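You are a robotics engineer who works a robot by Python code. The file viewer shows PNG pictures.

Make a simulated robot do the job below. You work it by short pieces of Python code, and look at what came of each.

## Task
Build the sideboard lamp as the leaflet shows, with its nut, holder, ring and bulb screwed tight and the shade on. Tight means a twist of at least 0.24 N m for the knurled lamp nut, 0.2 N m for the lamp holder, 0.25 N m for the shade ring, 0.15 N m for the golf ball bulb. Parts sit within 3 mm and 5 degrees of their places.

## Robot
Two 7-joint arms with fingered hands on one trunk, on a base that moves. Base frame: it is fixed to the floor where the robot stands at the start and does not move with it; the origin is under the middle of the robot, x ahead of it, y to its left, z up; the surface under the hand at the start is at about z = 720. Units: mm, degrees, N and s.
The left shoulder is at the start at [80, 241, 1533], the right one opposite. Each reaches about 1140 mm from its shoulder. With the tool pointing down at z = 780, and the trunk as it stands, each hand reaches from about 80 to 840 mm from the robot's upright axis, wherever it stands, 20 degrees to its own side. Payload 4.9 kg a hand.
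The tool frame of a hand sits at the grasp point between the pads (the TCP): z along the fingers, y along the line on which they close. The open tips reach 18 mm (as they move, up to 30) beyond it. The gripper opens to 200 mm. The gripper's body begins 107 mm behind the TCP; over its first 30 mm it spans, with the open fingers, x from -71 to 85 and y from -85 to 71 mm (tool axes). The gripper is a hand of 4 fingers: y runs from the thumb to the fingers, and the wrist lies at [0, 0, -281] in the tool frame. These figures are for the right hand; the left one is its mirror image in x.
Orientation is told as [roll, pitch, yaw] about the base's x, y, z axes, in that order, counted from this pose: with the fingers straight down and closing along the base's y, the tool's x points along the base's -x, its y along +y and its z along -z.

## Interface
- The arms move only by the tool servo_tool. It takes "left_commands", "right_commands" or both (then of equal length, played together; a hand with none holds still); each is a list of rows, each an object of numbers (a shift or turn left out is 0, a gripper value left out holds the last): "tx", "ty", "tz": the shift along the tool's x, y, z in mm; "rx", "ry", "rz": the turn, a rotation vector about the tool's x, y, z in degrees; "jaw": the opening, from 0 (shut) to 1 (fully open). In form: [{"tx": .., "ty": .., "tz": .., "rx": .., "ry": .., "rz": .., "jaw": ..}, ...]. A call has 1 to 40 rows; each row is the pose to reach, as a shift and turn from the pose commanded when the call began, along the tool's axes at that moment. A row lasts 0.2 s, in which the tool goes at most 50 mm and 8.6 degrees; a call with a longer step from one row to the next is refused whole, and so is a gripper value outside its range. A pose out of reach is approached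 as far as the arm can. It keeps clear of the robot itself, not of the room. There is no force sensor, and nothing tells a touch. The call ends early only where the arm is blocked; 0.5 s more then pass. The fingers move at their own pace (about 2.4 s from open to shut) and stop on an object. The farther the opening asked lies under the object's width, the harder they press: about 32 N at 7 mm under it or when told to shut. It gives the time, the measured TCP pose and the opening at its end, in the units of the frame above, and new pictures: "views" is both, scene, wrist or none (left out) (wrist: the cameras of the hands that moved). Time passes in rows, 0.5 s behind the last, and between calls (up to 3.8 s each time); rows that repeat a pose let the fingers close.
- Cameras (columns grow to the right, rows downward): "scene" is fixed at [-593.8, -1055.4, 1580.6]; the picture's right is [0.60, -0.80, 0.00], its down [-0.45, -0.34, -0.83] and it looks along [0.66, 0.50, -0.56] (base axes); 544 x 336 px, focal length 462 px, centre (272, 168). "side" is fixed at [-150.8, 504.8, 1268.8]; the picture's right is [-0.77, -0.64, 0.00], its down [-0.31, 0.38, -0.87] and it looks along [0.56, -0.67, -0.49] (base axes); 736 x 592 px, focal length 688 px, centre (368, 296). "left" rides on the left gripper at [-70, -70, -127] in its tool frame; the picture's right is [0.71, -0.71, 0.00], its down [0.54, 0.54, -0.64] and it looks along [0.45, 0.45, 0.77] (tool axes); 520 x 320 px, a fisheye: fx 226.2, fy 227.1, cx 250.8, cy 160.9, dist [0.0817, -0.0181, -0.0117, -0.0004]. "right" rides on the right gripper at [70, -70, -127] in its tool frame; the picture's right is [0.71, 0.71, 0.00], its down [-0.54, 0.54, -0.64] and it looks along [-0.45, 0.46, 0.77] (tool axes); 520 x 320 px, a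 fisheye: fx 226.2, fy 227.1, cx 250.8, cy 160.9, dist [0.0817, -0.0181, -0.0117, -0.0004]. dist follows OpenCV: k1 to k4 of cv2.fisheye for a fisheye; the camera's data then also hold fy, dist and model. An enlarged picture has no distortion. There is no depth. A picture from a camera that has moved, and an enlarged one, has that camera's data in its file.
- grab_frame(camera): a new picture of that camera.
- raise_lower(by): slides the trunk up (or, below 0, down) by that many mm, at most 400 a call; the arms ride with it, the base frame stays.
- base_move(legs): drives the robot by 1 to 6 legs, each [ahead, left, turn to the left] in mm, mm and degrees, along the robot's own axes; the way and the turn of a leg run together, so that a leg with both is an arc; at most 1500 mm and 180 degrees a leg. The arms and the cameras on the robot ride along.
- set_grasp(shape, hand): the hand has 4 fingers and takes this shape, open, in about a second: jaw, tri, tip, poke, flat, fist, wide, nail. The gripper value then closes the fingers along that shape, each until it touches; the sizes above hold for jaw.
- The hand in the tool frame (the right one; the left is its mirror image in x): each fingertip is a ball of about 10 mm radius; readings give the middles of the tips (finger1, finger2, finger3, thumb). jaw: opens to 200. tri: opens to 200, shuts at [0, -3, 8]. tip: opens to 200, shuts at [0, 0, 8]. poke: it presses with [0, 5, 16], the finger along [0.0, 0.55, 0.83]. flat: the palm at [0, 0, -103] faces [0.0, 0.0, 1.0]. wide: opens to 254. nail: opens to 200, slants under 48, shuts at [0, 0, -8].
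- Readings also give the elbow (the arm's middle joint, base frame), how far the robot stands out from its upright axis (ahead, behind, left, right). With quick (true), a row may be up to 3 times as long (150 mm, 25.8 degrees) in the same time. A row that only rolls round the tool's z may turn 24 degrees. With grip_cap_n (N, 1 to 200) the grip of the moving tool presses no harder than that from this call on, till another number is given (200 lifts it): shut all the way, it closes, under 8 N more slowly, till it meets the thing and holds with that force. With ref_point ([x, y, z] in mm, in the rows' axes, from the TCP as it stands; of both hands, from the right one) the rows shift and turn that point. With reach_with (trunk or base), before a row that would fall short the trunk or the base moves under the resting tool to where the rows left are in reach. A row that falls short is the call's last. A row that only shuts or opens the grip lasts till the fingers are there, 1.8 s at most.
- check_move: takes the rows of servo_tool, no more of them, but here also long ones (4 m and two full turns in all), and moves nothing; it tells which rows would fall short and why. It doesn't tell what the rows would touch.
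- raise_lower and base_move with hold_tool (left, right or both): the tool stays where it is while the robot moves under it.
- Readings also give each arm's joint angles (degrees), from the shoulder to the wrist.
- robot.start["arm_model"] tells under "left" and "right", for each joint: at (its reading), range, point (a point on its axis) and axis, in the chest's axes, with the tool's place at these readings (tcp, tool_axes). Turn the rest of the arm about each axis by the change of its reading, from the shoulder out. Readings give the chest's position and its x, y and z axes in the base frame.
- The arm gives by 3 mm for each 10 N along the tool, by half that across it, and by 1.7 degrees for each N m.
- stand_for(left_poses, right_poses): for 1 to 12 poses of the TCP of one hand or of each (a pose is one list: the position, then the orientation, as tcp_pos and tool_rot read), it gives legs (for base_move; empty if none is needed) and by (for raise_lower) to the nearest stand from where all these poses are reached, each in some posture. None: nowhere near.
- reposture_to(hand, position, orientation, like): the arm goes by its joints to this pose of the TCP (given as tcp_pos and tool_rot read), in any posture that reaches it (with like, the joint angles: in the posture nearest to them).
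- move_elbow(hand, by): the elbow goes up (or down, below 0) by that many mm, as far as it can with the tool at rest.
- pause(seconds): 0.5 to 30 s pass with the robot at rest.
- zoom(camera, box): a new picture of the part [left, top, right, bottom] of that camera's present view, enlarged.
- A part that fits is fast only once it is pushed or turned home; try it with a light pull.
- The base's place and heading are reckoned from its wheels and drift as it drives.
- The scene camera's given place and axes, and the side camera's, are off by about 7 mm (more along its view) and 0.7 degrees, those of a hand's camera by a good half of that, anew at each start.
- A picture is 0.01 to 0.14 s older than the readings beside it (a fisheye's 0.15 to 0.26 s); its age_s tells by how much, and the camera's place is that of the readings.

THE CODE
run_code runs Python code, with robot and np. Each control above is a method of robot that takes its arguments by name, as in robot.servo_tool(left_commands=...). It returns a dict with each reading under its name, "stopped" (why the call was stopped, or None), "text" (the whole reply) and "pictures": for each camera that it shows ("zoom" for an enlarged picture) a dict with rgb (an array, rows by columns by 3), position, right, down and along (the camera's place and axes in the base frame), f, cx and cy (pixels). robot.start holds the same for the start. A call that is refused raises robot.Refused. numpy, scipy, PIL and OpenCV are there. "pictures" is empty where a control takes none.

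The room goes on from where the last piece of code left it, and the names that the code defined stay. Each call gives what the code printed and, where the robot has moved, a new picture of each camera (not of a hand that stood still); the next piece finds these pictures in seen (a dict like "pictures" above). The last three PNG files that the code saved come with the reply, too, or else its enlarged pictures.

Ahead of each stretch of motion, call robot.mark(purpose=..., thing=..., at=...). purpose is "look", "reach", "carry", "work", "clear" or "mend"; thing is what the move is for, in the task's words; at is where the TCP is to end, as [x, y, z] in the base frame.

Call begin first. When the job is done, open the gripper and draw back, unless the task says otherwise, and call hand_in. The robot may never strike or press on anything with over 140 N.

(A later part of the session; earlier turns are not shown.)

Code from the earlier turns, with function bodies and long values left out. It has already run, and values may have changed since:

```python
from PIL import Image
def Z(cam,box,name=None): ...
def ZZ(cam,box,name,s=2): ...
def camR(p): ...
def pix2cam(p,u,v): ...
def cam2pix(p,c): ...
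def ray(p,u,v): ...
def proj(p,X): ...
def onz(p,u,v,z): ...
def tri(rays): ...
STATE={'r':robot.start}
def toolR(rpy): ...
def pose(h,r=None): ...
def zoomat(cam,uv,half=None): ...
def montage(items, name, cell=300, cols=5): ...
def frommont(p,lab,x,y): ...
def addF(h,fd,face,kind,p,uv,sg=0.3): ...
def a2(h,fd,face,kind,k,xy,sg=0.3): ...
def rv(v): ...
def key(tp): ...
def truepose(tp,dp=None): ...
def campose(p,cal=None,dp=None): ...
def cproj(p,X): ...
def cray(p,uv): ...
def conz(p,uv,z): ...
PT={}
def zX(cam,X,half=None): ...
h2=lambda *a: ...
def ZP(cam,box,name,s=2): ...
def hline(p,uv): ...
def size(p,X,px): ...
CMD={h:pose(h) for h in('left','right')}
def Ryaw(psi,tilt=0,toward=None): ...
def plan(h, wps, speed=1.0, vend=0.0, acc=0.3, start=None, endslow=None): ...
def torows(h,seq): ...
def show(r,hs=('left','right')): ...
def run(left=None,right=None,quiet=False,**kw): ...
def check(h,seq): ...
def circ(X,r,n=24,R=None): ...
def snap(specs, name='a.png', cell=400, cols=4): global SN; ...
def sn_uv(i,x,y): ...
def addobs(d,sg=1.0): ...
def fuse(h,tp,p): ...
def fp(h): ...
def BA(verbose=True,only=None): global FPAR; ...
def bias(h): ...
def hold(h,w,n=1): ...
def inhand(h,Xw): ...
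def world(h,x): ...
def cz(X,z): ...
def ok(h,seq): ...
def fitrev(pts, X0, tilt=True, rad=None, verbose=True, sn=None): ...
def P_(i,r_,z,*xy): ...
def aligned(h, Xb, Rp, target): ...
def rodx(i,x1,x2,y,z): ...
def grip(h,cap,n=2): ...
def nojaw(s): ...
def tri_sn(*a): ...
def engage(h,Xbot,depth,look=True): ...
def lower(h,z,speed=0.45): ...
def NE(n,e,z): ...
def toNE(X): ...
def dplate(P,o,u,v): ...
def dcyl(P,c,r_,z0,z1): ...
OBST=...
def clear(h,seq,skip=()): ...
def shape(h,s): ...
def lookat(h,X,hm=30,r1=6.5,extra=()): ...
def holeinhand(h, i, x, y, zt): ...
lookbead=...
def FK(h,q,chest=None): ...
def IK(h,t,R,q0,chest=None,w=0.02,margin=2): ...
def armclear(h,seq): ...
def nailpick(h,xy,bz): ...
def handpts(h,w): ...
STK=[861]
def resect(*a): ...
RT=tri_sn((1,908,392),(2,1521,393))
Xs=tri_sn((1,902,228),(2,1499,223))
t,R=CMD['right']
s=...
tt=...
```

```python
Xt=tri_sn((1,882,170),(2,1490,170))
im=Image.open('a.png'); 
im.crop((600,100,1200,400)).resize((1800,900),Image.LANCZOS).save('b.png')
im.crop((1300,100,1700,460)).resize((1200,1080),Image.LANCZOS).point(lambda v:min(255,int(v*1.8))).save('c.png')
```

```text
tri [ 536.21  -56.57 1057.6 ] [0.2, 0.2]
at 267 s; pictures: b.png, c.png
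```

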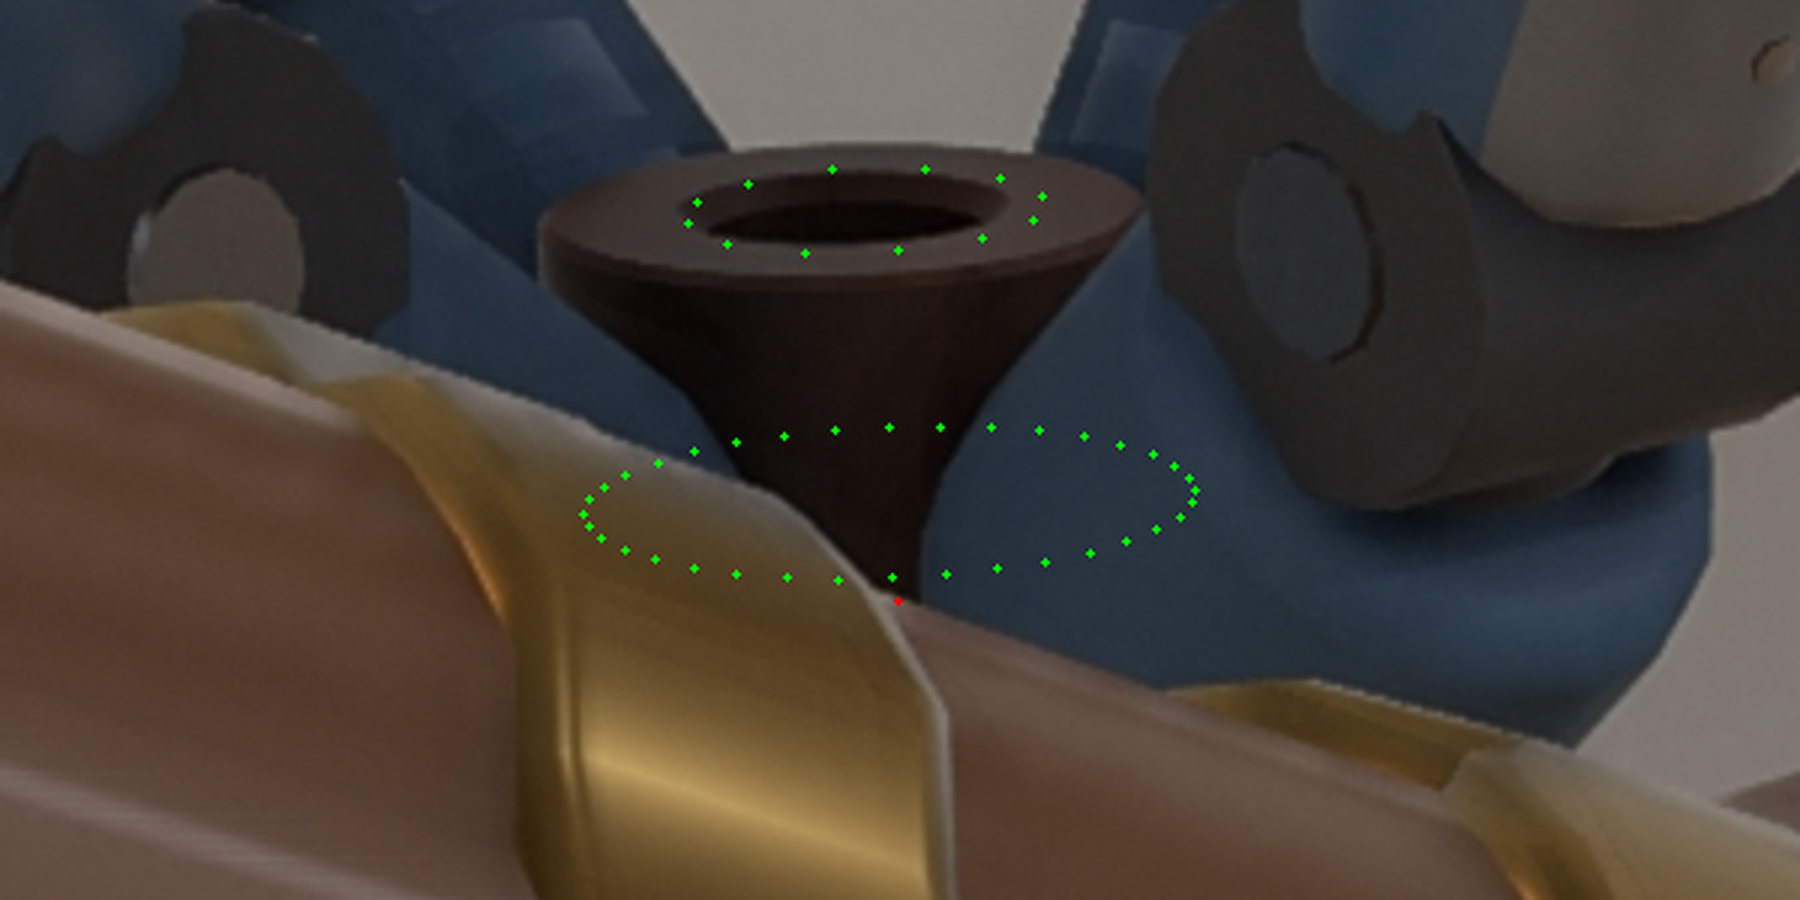

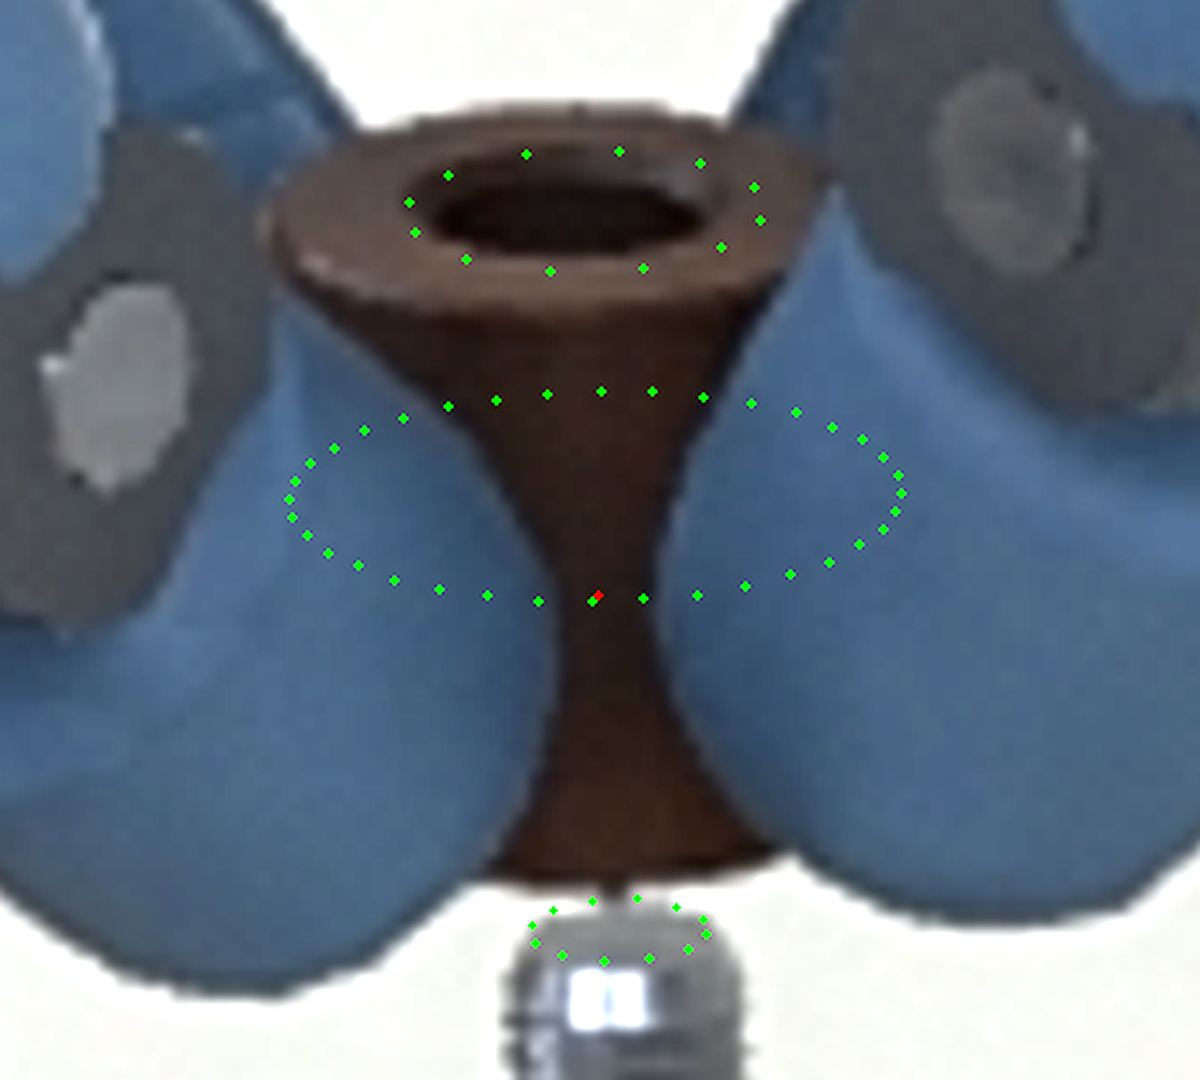

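```python
z0=CMD['right'][0][2]
r=engage('right',Xt+[0.25,-0.25,-23],12)
lookbead('right',np.r_[RT[:2],Xt[2]-(z0-CMD['right'][0][2])],23,12,hm=36)
```

```text
shift [ 0.24 -0.44 -6.43]
right tcp [ 537.3  -58.5 1038.1] err [-1.14  1.54  2.03] rot [-0.1, -0.1, 0.0] rerr [-0.1 -0.1 -0. ] w 17.4 
   tips [[17.5, 0.3, 8.4], [0.1, 19.2, 6.5], [-17.6, 0.3, 8.1], [-0.1, -16.6, 8.1]] 
   q [38.4, 63.4, -100.9, 115.1, 61.1, -92.2, -11.3] elbow [418.1, -454.4, 1328.2]
t 268.8 chest [5.5, -0.4, 1533.2] stopped None
(array([-0.78,  1.94,  2.51]), array([-0.09, -0.14, -0.  ]))
at 269 s; pictures: scene, right, side, a.png
```

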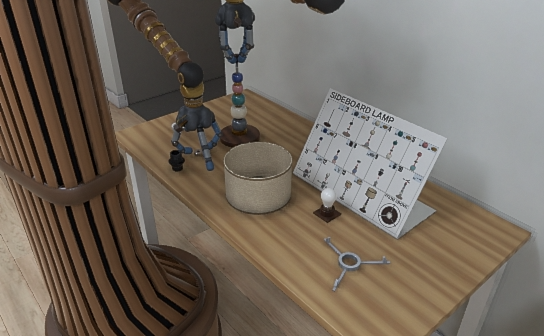

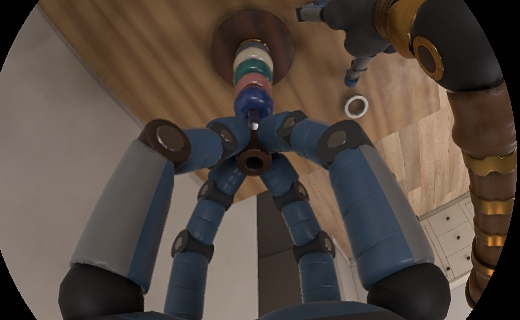

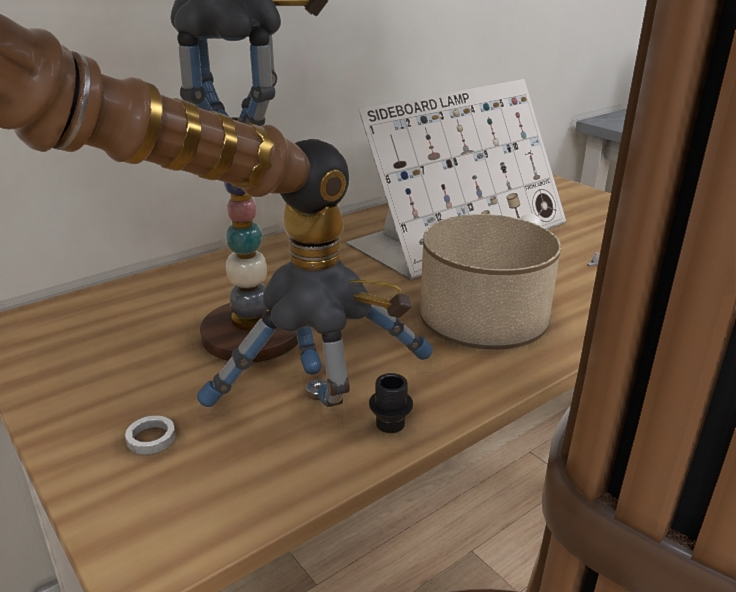

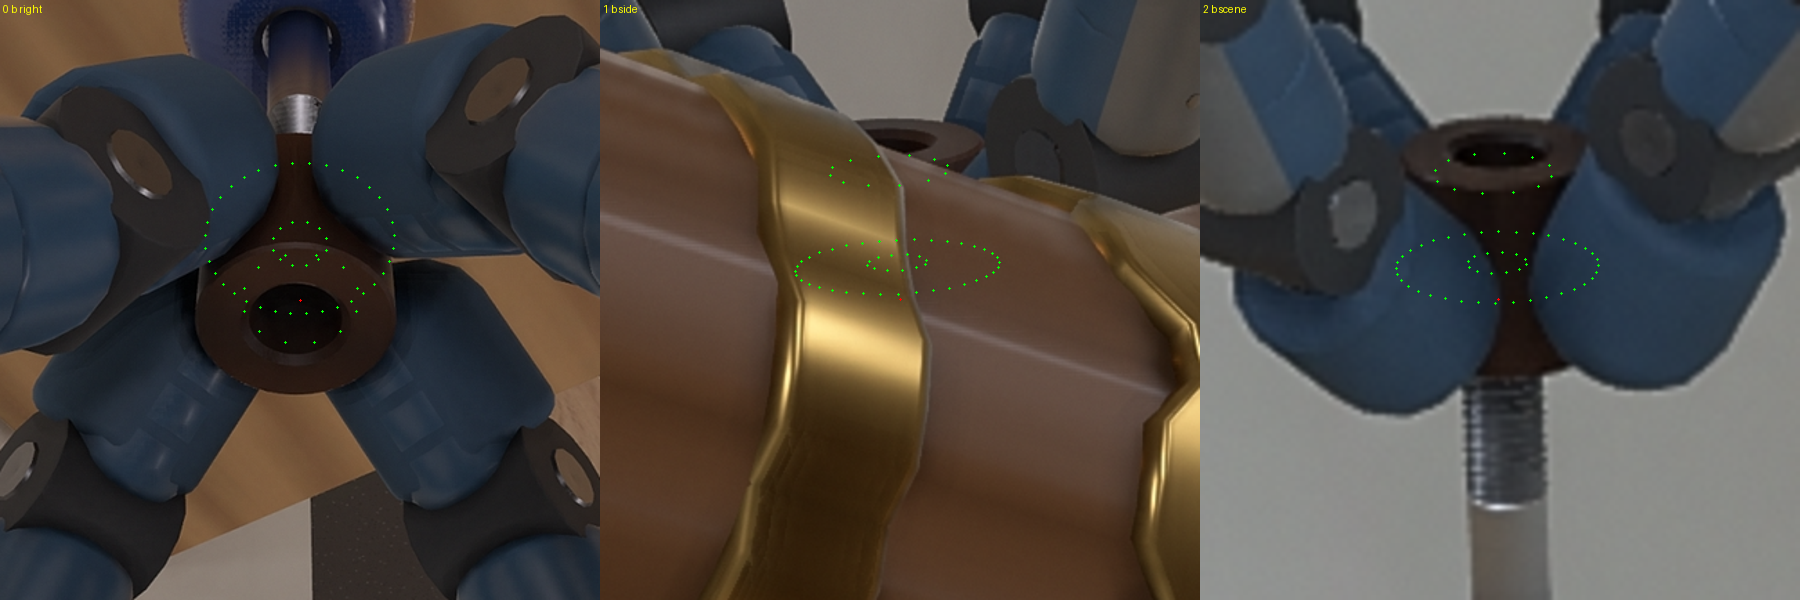

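```python
s=lower('right',995.6,speed=0.35)
r=run(right=s)
snap([('right','b',np.r_[RT[:2],995],40,[circ(np.r_[RT[:2],998.6],12,24),circ(RT,3.5,12)]),('scene','b',[536.7,-57.3,990],45,[circ(np.r_[RT[:2],998.6],12,24),circ(np.r_[RT[:2],975.6],12,24),circ(RT,3.5,12)])],cell=600)
```

```text
right tcp [536.9 -55.9 998.9] err [-1.54  4.14  3.3 ] rot [-0.1, -0.1, 0.0] rerr [-0.1 -0.1 -0. ] w 17.4 
   tips [[17.5, 0.3, 8.4], [-0.2, 19.1, 8.1], [-17.6, 0.3, 8.1], [-0.1, -16.6, 8.1]] 
   q [38.6, 61.0, -103.9, 112.0, 57.8, -89.3, -12.8] elbow [407.2, -451.2, 1308.4]
t 270.2 chest [5.3, -0.8, 1533.3] stopped None
at 270 s; pictures: scene, right, side, a.png
```

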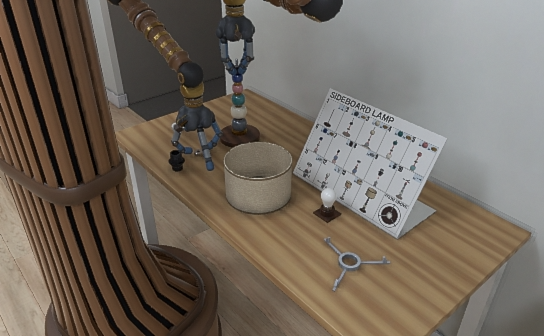

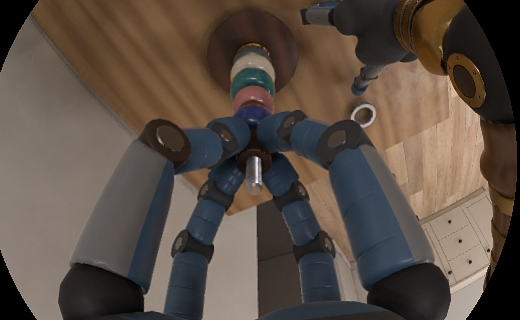

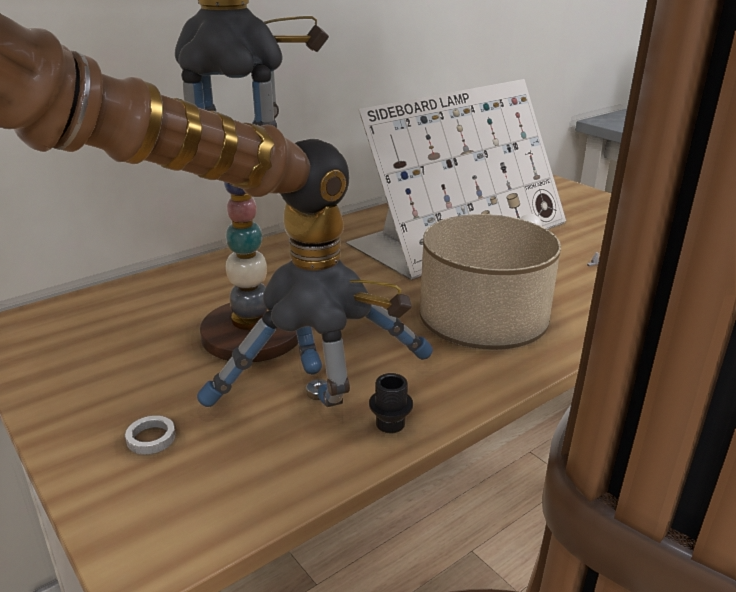

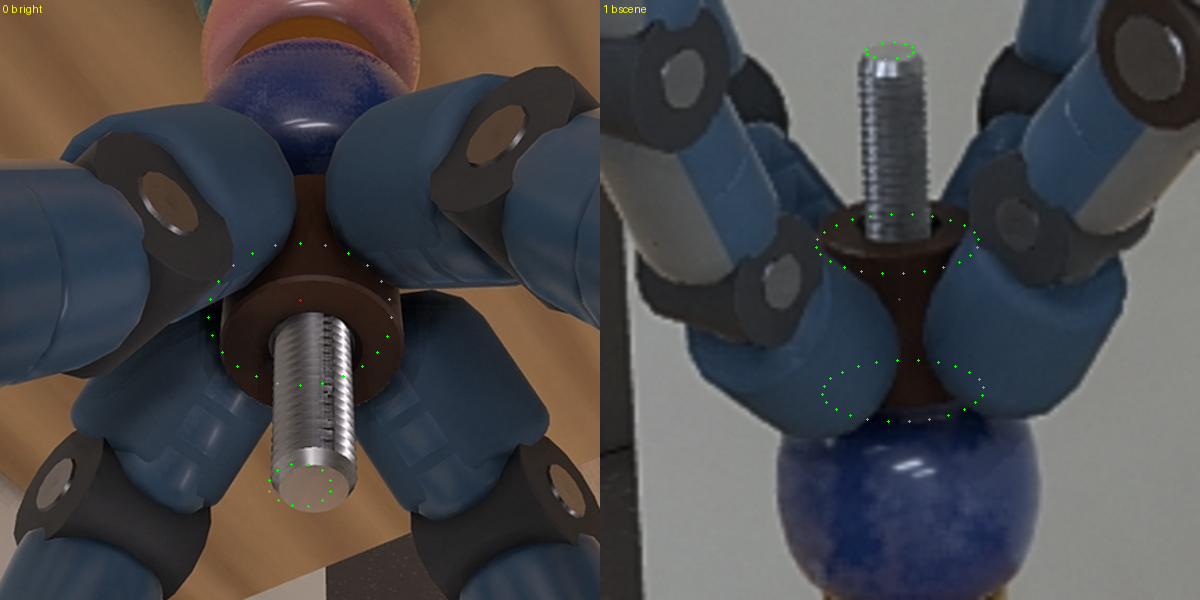

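```python
t,R=CMD['right']; t=t-[0,0,1.5]
r=run(right=[(t,R,None),(t,R,38/200)],quiet=True)
STK[0]=1000
robot.mark(purpose='clear',thing='brown sleeve',at=[330,-470,1020])
s=plan('right',[([538.4,-60,1085],None,40,25),([330,-470,1020],Ryaw(0),60)],speed=0.9)
clear('right',s,skip=('stack',))
if ok('right',s): r=run(right=s)
Xn=PT['nut']
print(bias('left'), fp('left')[0], Xn)
snap([('left','n',Xn,40,[circ(Xn,16,24)]),('side','n',Xn,40,[circ(Xn,16,24)]),('scene','b',[536.7,-57.3,1000],45,[circ(np.r_[RT[:2],998.6],12,24),circ(np.r_[RT[:2],975.6],12,24),circ(RT,3.5,12)])],cell=600)
```

```text
{'rod': (10.4, 0, [0.0, 29.0, 8.0])}
right tcp [ 329.2 -468.4 1022.3] err [-0.8  1.6  2.3] rot [0.0, -0.2, 0.0] rerr [ 0.  -0.2  0. ] w 59.3 
   tips [[39.6, 0.0, 8.1], [-0.3, 39.4, 7.6], [-39.3, 0.3, 7.7], [0.7, -40.0, 7.8]] 
   q [100.8, 88.1, -128.3, 135.3, 59.1, -65.5, -48.0] elbow [27.5, -681.4, 1495.8]
t 275.5 chest [3.6, -3.0, 1535.3] stopped None
(array([-1.09,  0.07,  0.9 ]), array([-0.24, -0.06,  0.21])) [361.14 -18.08 736.4 ] [361.92 -16.65 730.7 ]
at 275 s; pictures: scene, right, side, a.png
```

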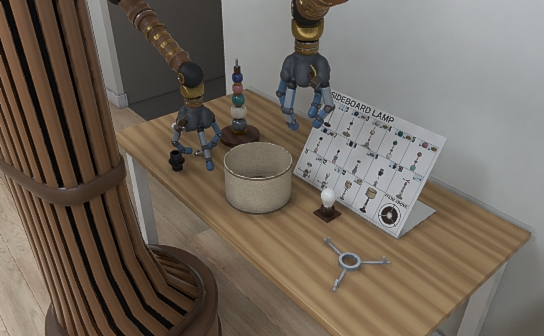

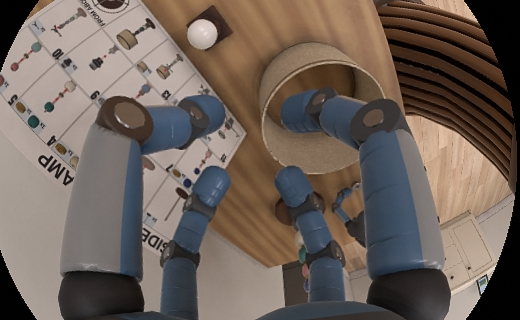

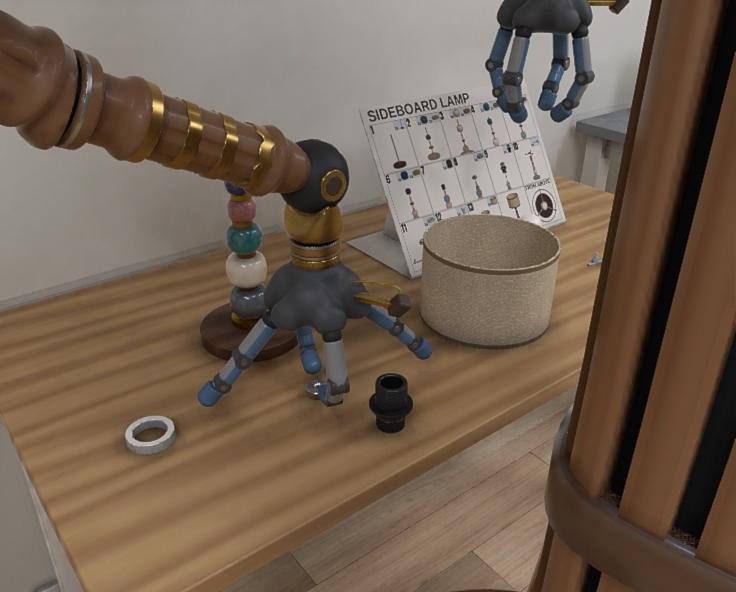

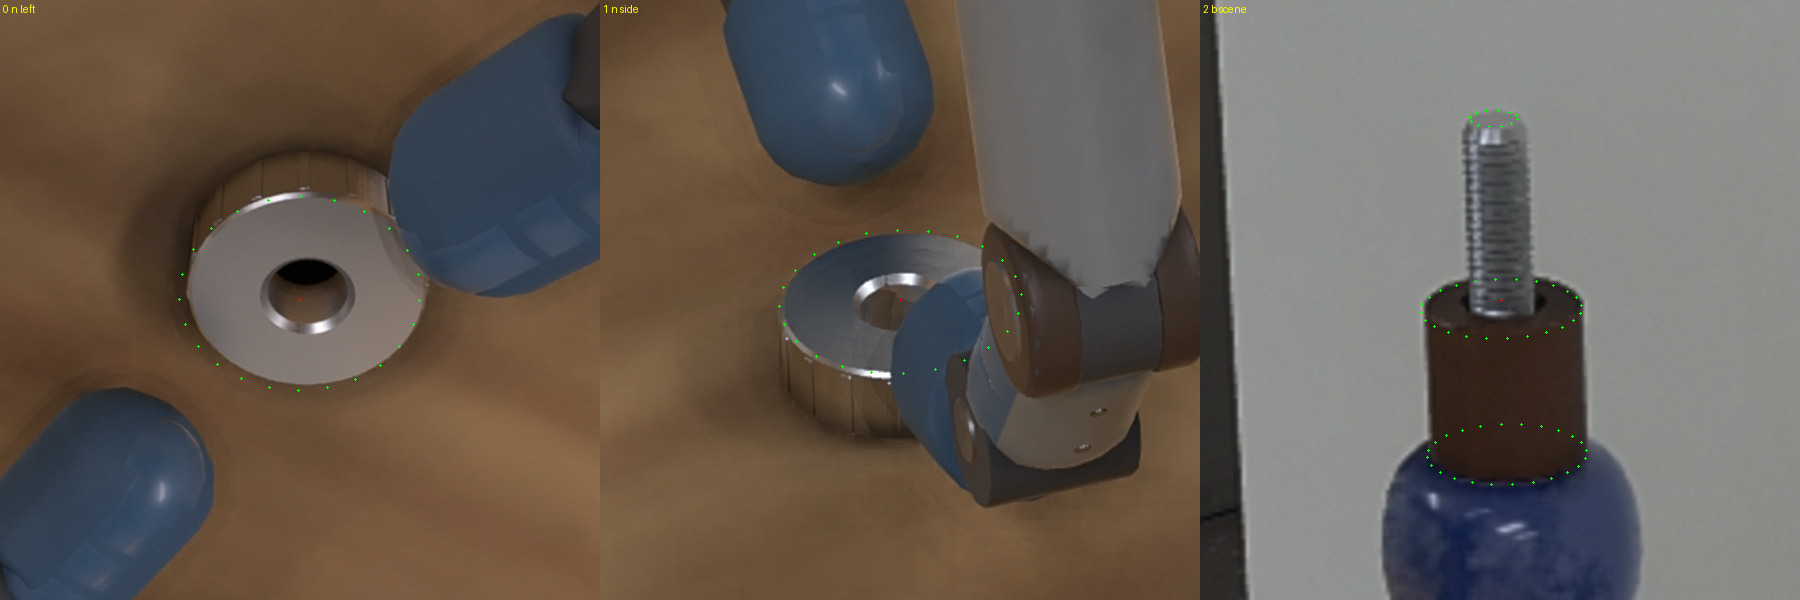

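```python
print(holeinhand('left',0,307,293,730.8))
print(tri_sn((0,307,293),(1,903,301)))
print(STATE['r']['left_fingertips'],STATE['r']['left_grip_width'],STATE['r']['left_joint angles'])
```

```text
[393.96 362.86 730.8 ]
tri [360.57 -16.06 731.31] [0.4, 0.4]
[360.57 -16.06 731.31]
[[-146.3, -0.7, -13.1], [-0.3, 29.8, -8.4], [143.5, -0.3, -11.1], [0.2, -30.9, -7.5]] 41.2 [23.3, 50.2, -130.8, 95.4, 40.0, -63.6, 70.0]
at 275 s; pictures: none, as the robot has not moved
```

```python
ph=holeinhand('left',0,307,293,5.6); print(ph)
t,R=CMD['left']; xy=(t+R@np.r_[ph[0]+0.05,ph[1]+0.5,0])[:2]; print(xy)
robot.mark(purpose='reach',thing='knurled lamp nut',at=[xy[0],xy[1],722])
r=run(left=nojaw(plan('left',[(np.r_[xy,721.2],None,None)],speed=0.2)))
print(bias('left'))
snap([('left','n',Xn,40,[circ(Xn,16,24)]),('side','n',Xn,40,[circ(Xn,16,24)])],cell=600)
```

```text
[ 1.47 -1.57  5.6 ]
[362.06 -16.3 ]
left tcp [363.  -16.1 722.1] err [0.94 0.2  0.9 ] rot [0.2, -0.2, -119.7] rerr [-0.27 -0.07  0.3 ] w 41.2 
   tips [[-146.3, -0.7, -13.1], [-0.3, 29.8, -8.4], [143.5, -0.3, -11.1], [0.2, -30.9, -7.5]] 
   q [23.4, 49.3, -131.2, 93.4, 39.7, -62.2, 69.2] elbow [388.5, 341.4, 1222.9]
t 276.6 chest [3.5, -3.0, 1535.3] stopped None
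(array([1.15, 1.13, 1.12]), array([-0.25, -0.09,  0.23]))
at 277 s; pictures: scene, left, side, a.png
```

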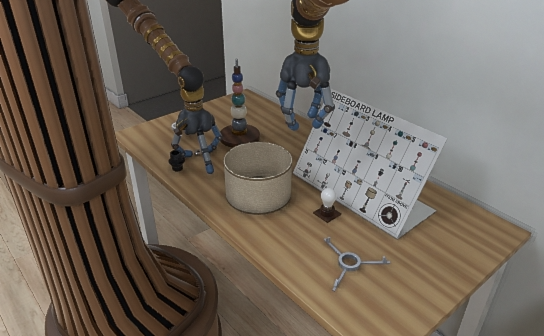

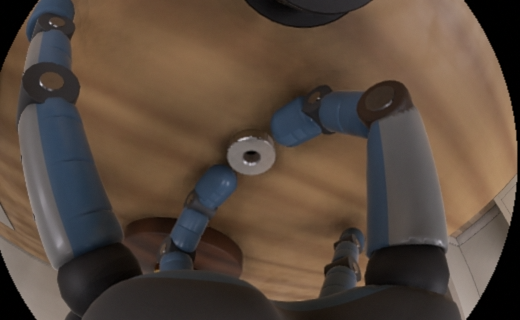

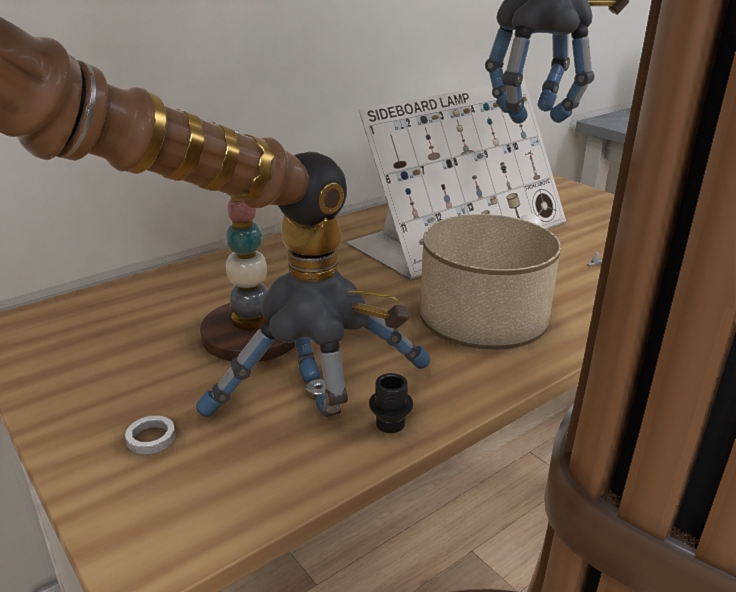

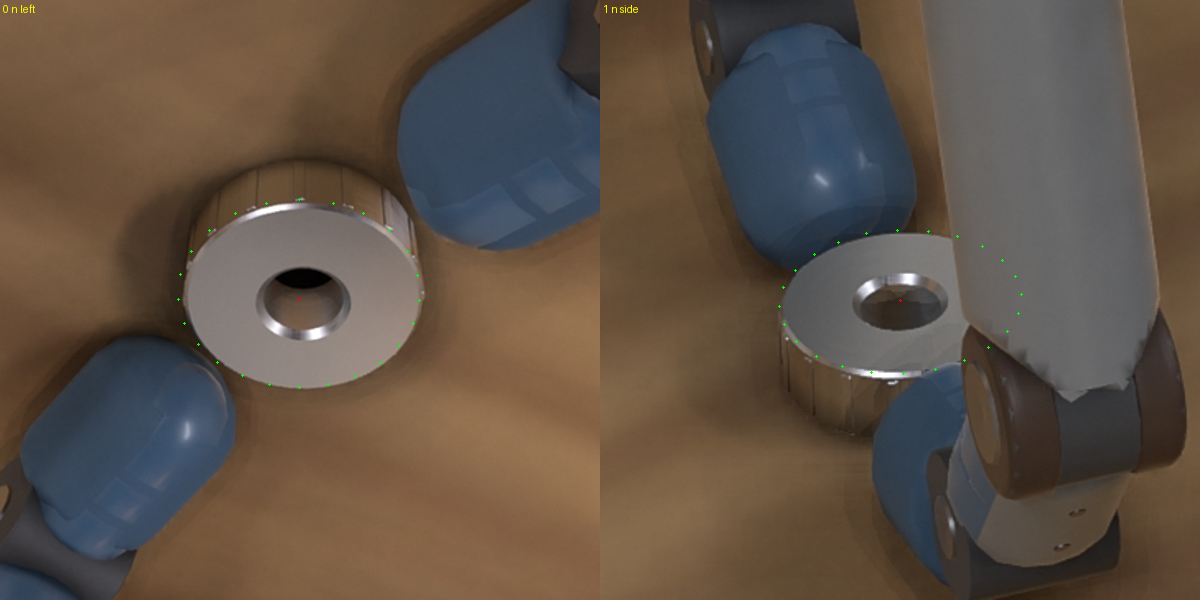

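```python
ph=holeinhand('left',0,303,301,-8.3); print(ph)
t,R=CMD['left']
if abs(ph[0])>0.9: t=t+R@np.r_[ph[0],0,0]
t=np.r_[t[:2],720.8]
r=run(left=[(t,R,None)]+[(t,R,0)]*6,grip_cap_n=5,quiet=True); print('shut',r['left_grip_width'],r['left_tcp_pos'],r['left_fingertips'])
robot.mark(purpose='carry',thing='knurled lamp nut',at=[537,-58,1030])
r=run(left=[(t+[0,0,dz],R,None) for dz in (4,11,19,27)])
tt,RR=fp('left'); Xh=tt+[0,0,8]
snap([('left','n',Xh,40,[circ(Xh,16,24)]),('side','n',Xh,40,[circ(Xh,16,24)]),('scene','n',Xh,40,[circ(Xh,16,24)])],cell=600)
```

```text
[-1.41 -0.52 -8.3 ]
shut 27.0 [362.0, -18.0, 724.0] [[-133.9, 0.4, -3.7], [-0.6, 23.3, -8.1], [134.2, 0.4, -4.0], [0.2, -24.4, -8.3]]
left tcp [361.1 -15.9 746.7] err [-0.25  1.62 -1.1 ] rot [0.2, -0.2, -119.9] rerr [-0.27 -0.07  0.1 ] w 27.7 
   tips [[-124.7, 1.0, 2.1], [0.4, 23.6, -7.0], [133.4, 0.3, -2.1], [0.2, -24.4, -8.3]] 
   q [23.9, 51.3, -131.0, 97.6, 40.2, -64.5, 70.8] elbow [396.0, 345.3, 1232.1]
t 279.8 chest [3.6, -3.6, 1533.1] stopped None
at 280 s; pictures: scene, left, side, a.png
```

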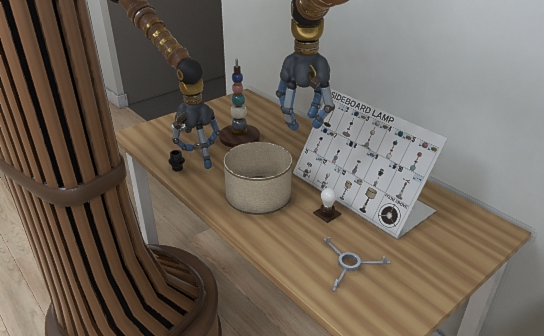

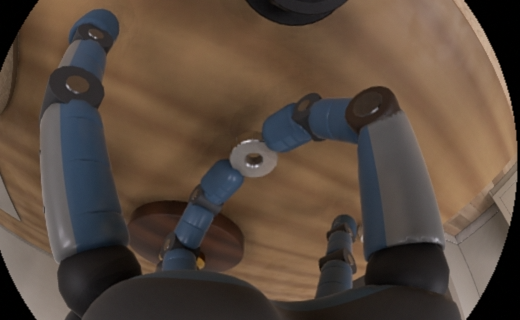

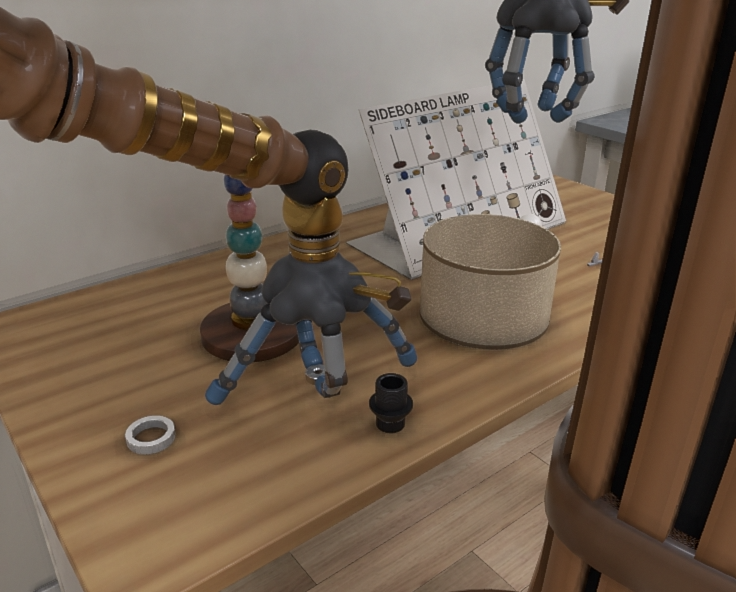

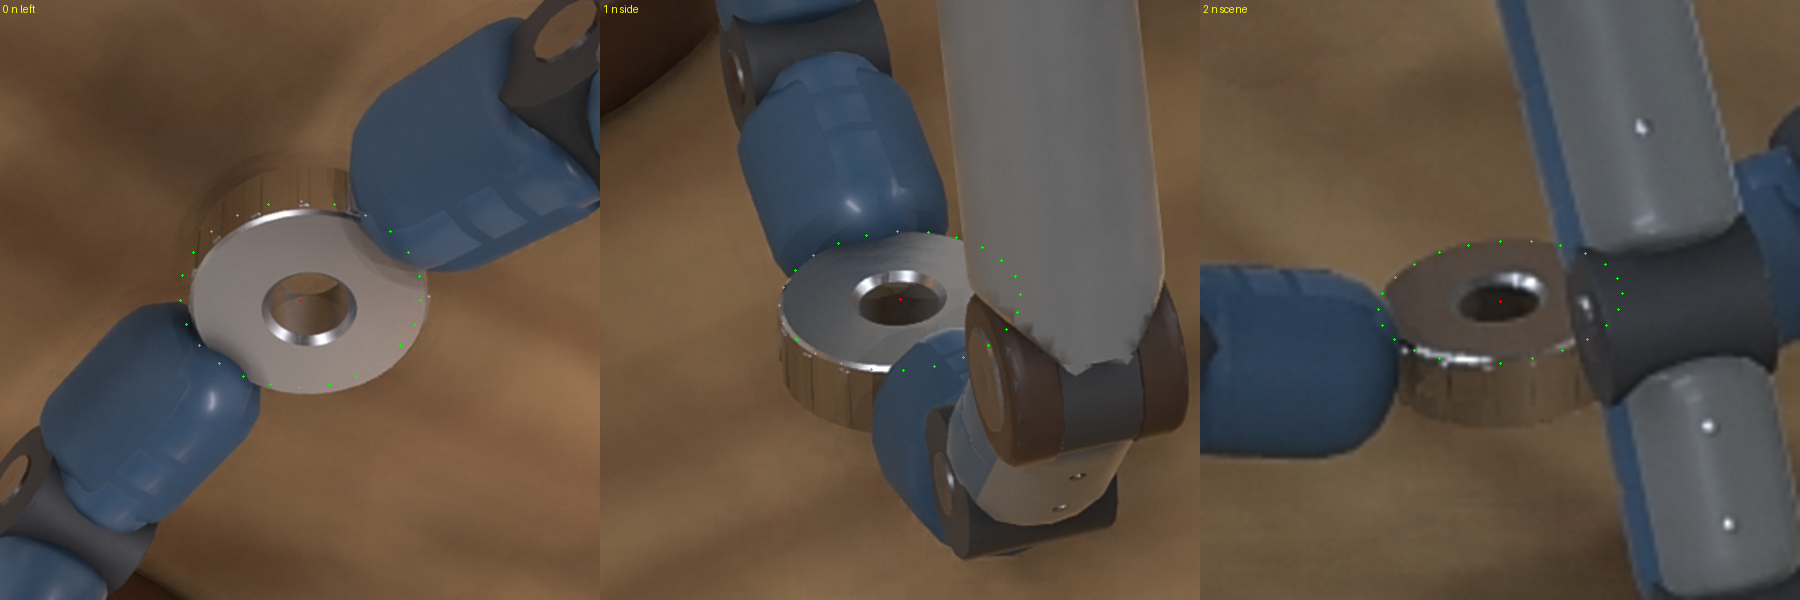

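```python
for k in ('nut',): OBST.pop(k,None)
s=nojaw(plan('left',[([375,-20,1045],Ryaw(-95),None,70),([537.5,-59,1058],Ryaw(-20),None,15),([537.5,-59,1036],Ryaw(-20),None)],speed=0.6,acc=0.12))
clear('left',s); print(len(s))
if ok('left',s):
    r=run(left=s); print(bias('left'), r["left joints allow a turn about the tool's z of"] if "left joints allow a turn about the tool's z of" in r else '')
    tt,RR=fp('left'); Xh=tt+[0,0,8]
    ov=[circ(Xh,16,24),circ(RT,3.5,12)]
    snap([('left','n',Xh,34,ov),('side','n',Xh-[0,0,8],34,ov),('scene','n',Xh-[0,0,8],34,ov)],cell=600)
```

```text
{'rod': (5.4, 32, [0.0, 10.0, -8.0]), 'holder': (32.9, 0, [0.0, -62.0, -47.0]), 'stack': (33.0, 32, [0.0, 10.0, -8.0])}
33
left tcp [ 537.1  -56.8 1037.1] err [-0.4  2.2  1.1] rot [0.0, -0.4, -20.0] rerr [-0.14 -0.38 -0.  ] w 27.4 
   tips [[-131.7, -0.1, -1.7], [0.4, 23.6, -7.0], [134.6, 0.8, -2.6], [0.2, -24.4, -8.3]] 
   q [23.1, 54.4, -89.7, 106.8, 55.2, -99.5, 150.5] elbow [433.0, 346.1, 1272.1]
t 287.6 chest [5.0, -3.3, 1531.6] stopped None
(array([0.1 , 2.39, 1.38]), array([-0.15, -0.3 ,  0.01])) [330.0, -30.0]
at 288 s; pictures: scene, left, side, a.png
```

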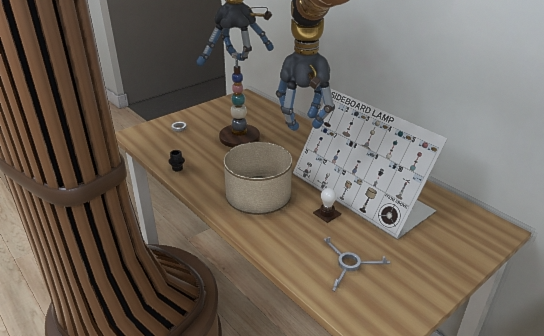

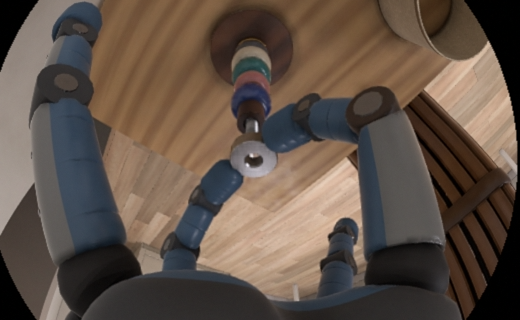

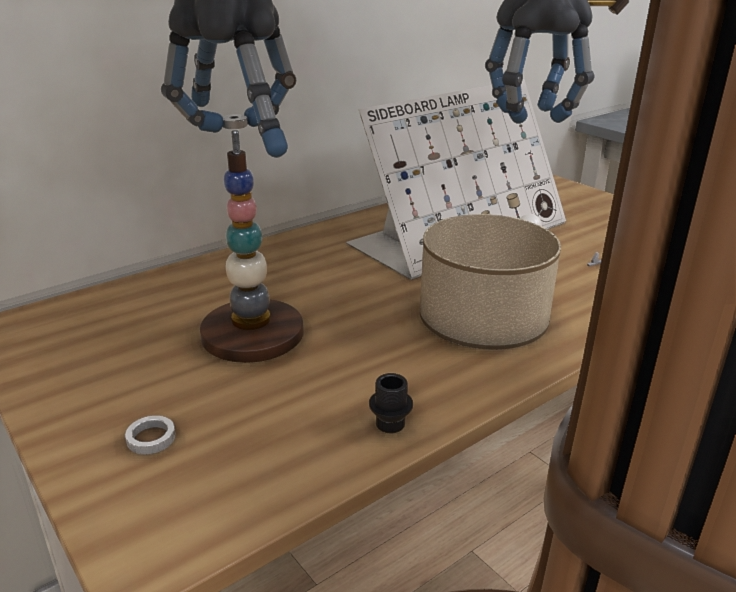

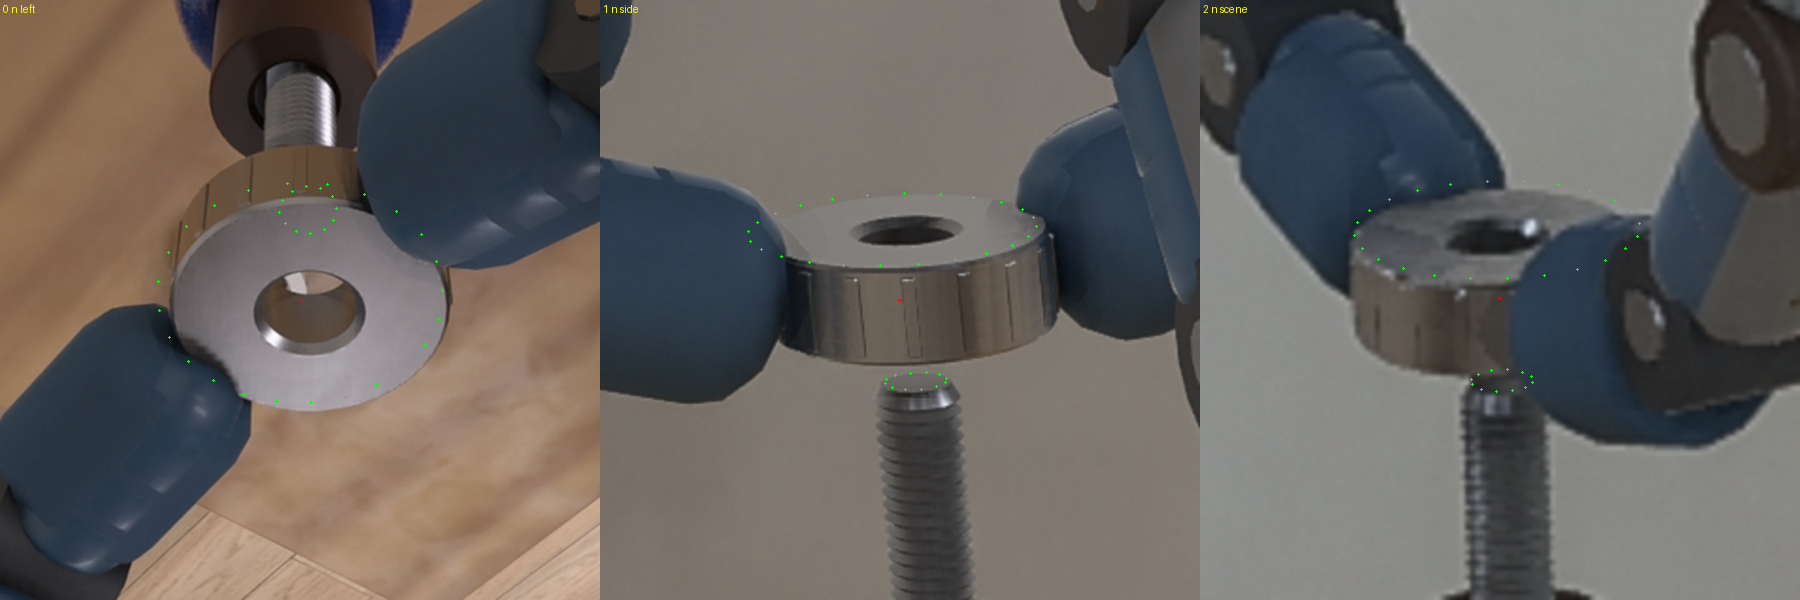

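```python
Xt=tri_sn((1,907,230),(2,1497,235))
pts=P_(1,6.3,0,(850,232),(964,228),(906,215),(908,246))+P_(2,6.3,0,(1443,237),(1497,217))+P_(1,16,-10.5,(910,364),(800,355),(1030,342))+P_(2,16,-10.5,(1460,372),(1385,358))+P_(1,15.5,0,(900,194),(900,267),(1045,222))+P_(2,15.5,0,(1353,241),(1500,190),(1480,283))
Xf,Rf=fitrev(pts,Xt)
print(holeinhand('left',0,309,311,-8), inhand('left',Xt) if True else '')
print(tri_sn((1,918,381),(2,1502,381)),RT)
```

```text
tri [ 536.38  -57.63 1045.32] [0.0, 0.0]
fit [ 536.28  -57.46 1045.28   -1.54   -0.17] res [-0.02 -0.1  -0.07 -0.01  0.42  0.01 -0.04 -0.18 -0.08  0.18  0.06 -0.04  0.2   0.05 -0.47 -0.02 -0.16]
[ 1.76  0.39 -8.  ] [ 0.75 -1.38 -7.95]
tri [ 536.52  -57.4  1028.21] [0.0, 0.0]
[ 536.52  -57.4  1028.21] [ 536.7   -57.26 1028.17]
at 288 s; pictures: none, as the robot has not moved
```

```python
RT=np.array([536.6,-57.35,1028.2])
t,R=CMD['left']; t=t+[0.2,0.15,0]
r=run(left=[(t-[0,0,z],R,None) for z in (2,5,7,8.5,9.5)])
def looknut(h,zt,hm=30):
    X=np.r_[RT[:2],zt]; ov=[circ(X,16,24),circ(RT,3.5,12)]
    snap([(h,'n',X,hm,ov),('side','n',X-[0,0,8],hm,ov),('scene','n',X-[0,0,8],hm,ov)],cell=600)
print(bias('left')); looknut('left',1035.8)
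```

```text
left tcp [ 536.5  -56.7 1028.1] err [-1.2   2.15  1.6 ] rot [-0.1, -0.4, -19.9] rerr [-0.23 -0.34  0.1 ] w 27.5 
   tips [[-131.7, -0.1, -1.7], [0.5, 23.7, -6.6], [134.6, 0.8, -2.6], [0.2, -24.4, -8.3]] 
   q [23.4, 53.8, -90.3, 106.3, 54.4, -98.9, 150.1] elbow [426.6, 343.6, 1267.2]
t 288.8 chest [4.8, -3.2, 1531.6] stopped None
(array([-1.24,  2.38,  2.04]), array([-0.19, -0.3 ,  0.08]))
at 289 s; pictures: scene, left, side, a.png
```

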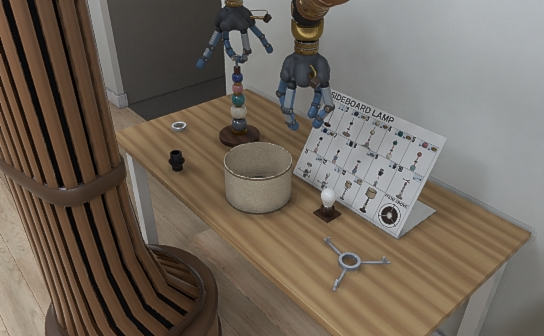

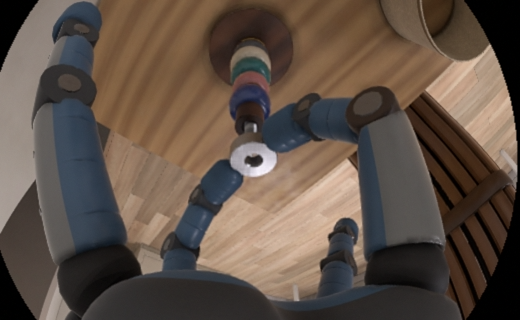

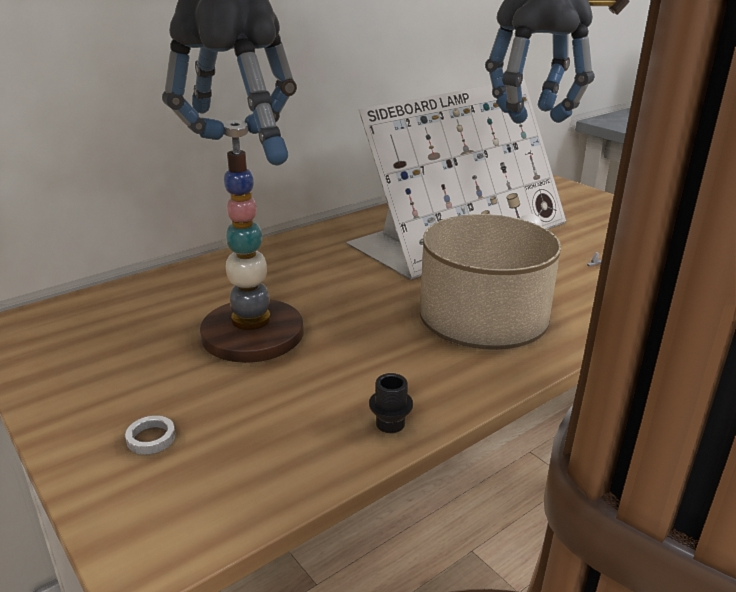

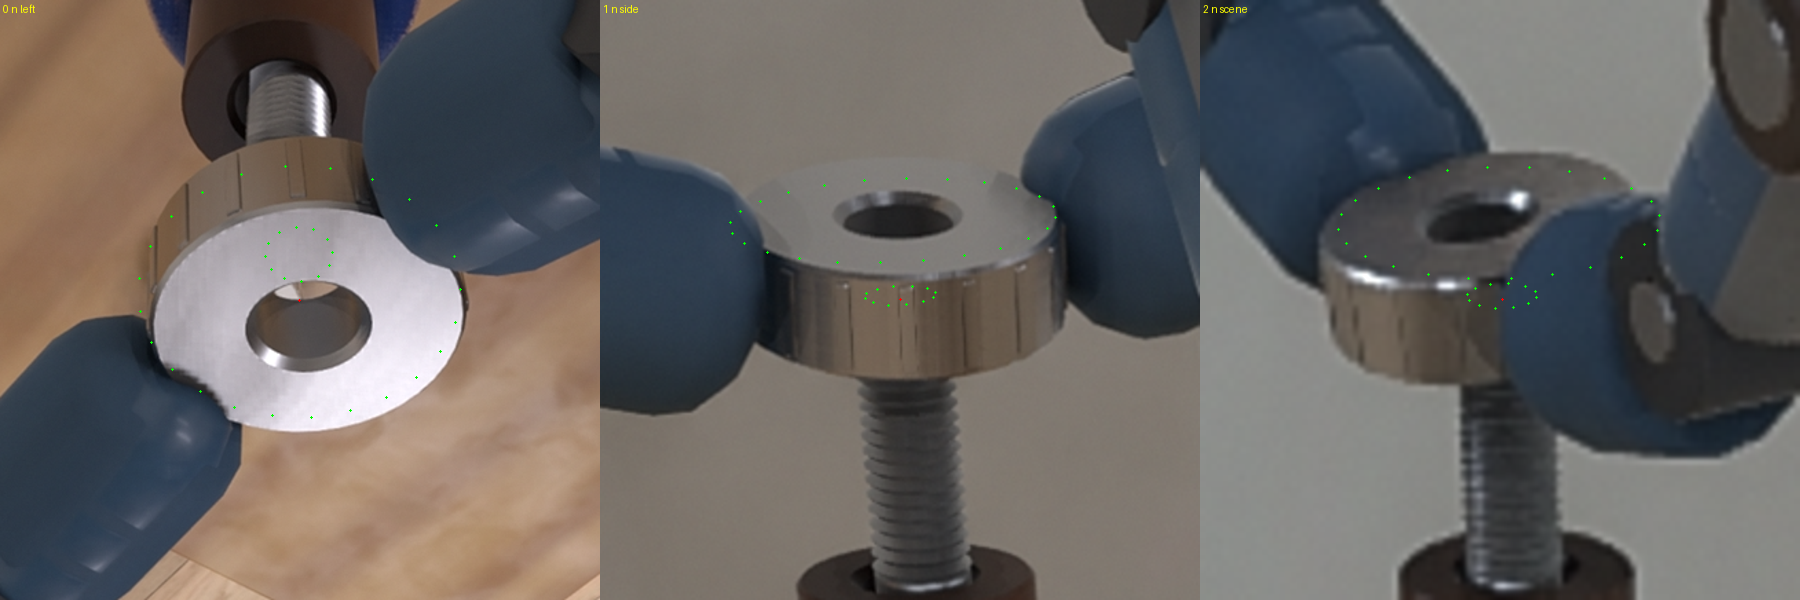

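```python
Xt=tri_sn((1,898,214),(2,1478,215))
pts=P_(1,6.3,0,(834,215),(963,214),(898,190),(900,239))+P_(2,6.3,0,(1418,222),(1537,205),(1478,190),(1478,243))+P_(1,16,-10.5,(910,381),(790,361),(1030,356))+P_(2,16,-10.5,(1460,385),(1365,366))+P_(1,15.5,0,(900,156),(900,275),(1058,222))+P_(2,15.5,0,(1322,233),(1500,153),(1430,284))
Xf,Rf=fitrev(pts,Xt); print('bottom',Xf-Rf[:,2]*11)
```

```text
tri [ 534.58  -56.34 1036.93] [0.0, 0.0]
fit [ 534.47  -56.4  1036.82   -2.76   -6.96] res [-0.07  0.06 -0.13  0.07  0.25  0.28 -0.06 -0.08 -0.16  0.02  0.06 -0.09  0.36 -0.07  0.07 -0.07 -0.18  0.16 -0.07]
bottom [ 535.81  -56.93 1025.91]
at 289 s; pictures: none, as the robot has not moved
```

```python
t,R=CMD['left']
r=run(left=[(t+[1.0,-0.45,0],R,None),(t+[2.0,-0.9,0],R,None)])
print(bias('left')); looknut('left',1036.5)
```

```text
left tcp [ 539.   -58.6 1028.5] err [-0.7   1.15  2.  ] rot [-0.1, -0.4, -20.0] rerr [-0.23 -0.34 -0.  ] w 27.4 
   tips [[-131.7, -0.1, -1.7], [0.5, 23.7, -6.6], [134.6, 0.8, -2.6], [0.2, -24.4, -8.3]] 
   q [23.1, 53.9, -90.1, 105.9, 54.5, -98.9, 149.9] elbow [428.3, 345.0, 1267.6]
t 289.5 chest [5.1, -3.3, 1531.6] stopped None
(array([-0.41,  1.87,  2.85]), array([-0.17, -0.32, -0.  ]))
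at 290 s; pictures: scene, side, a.png
```

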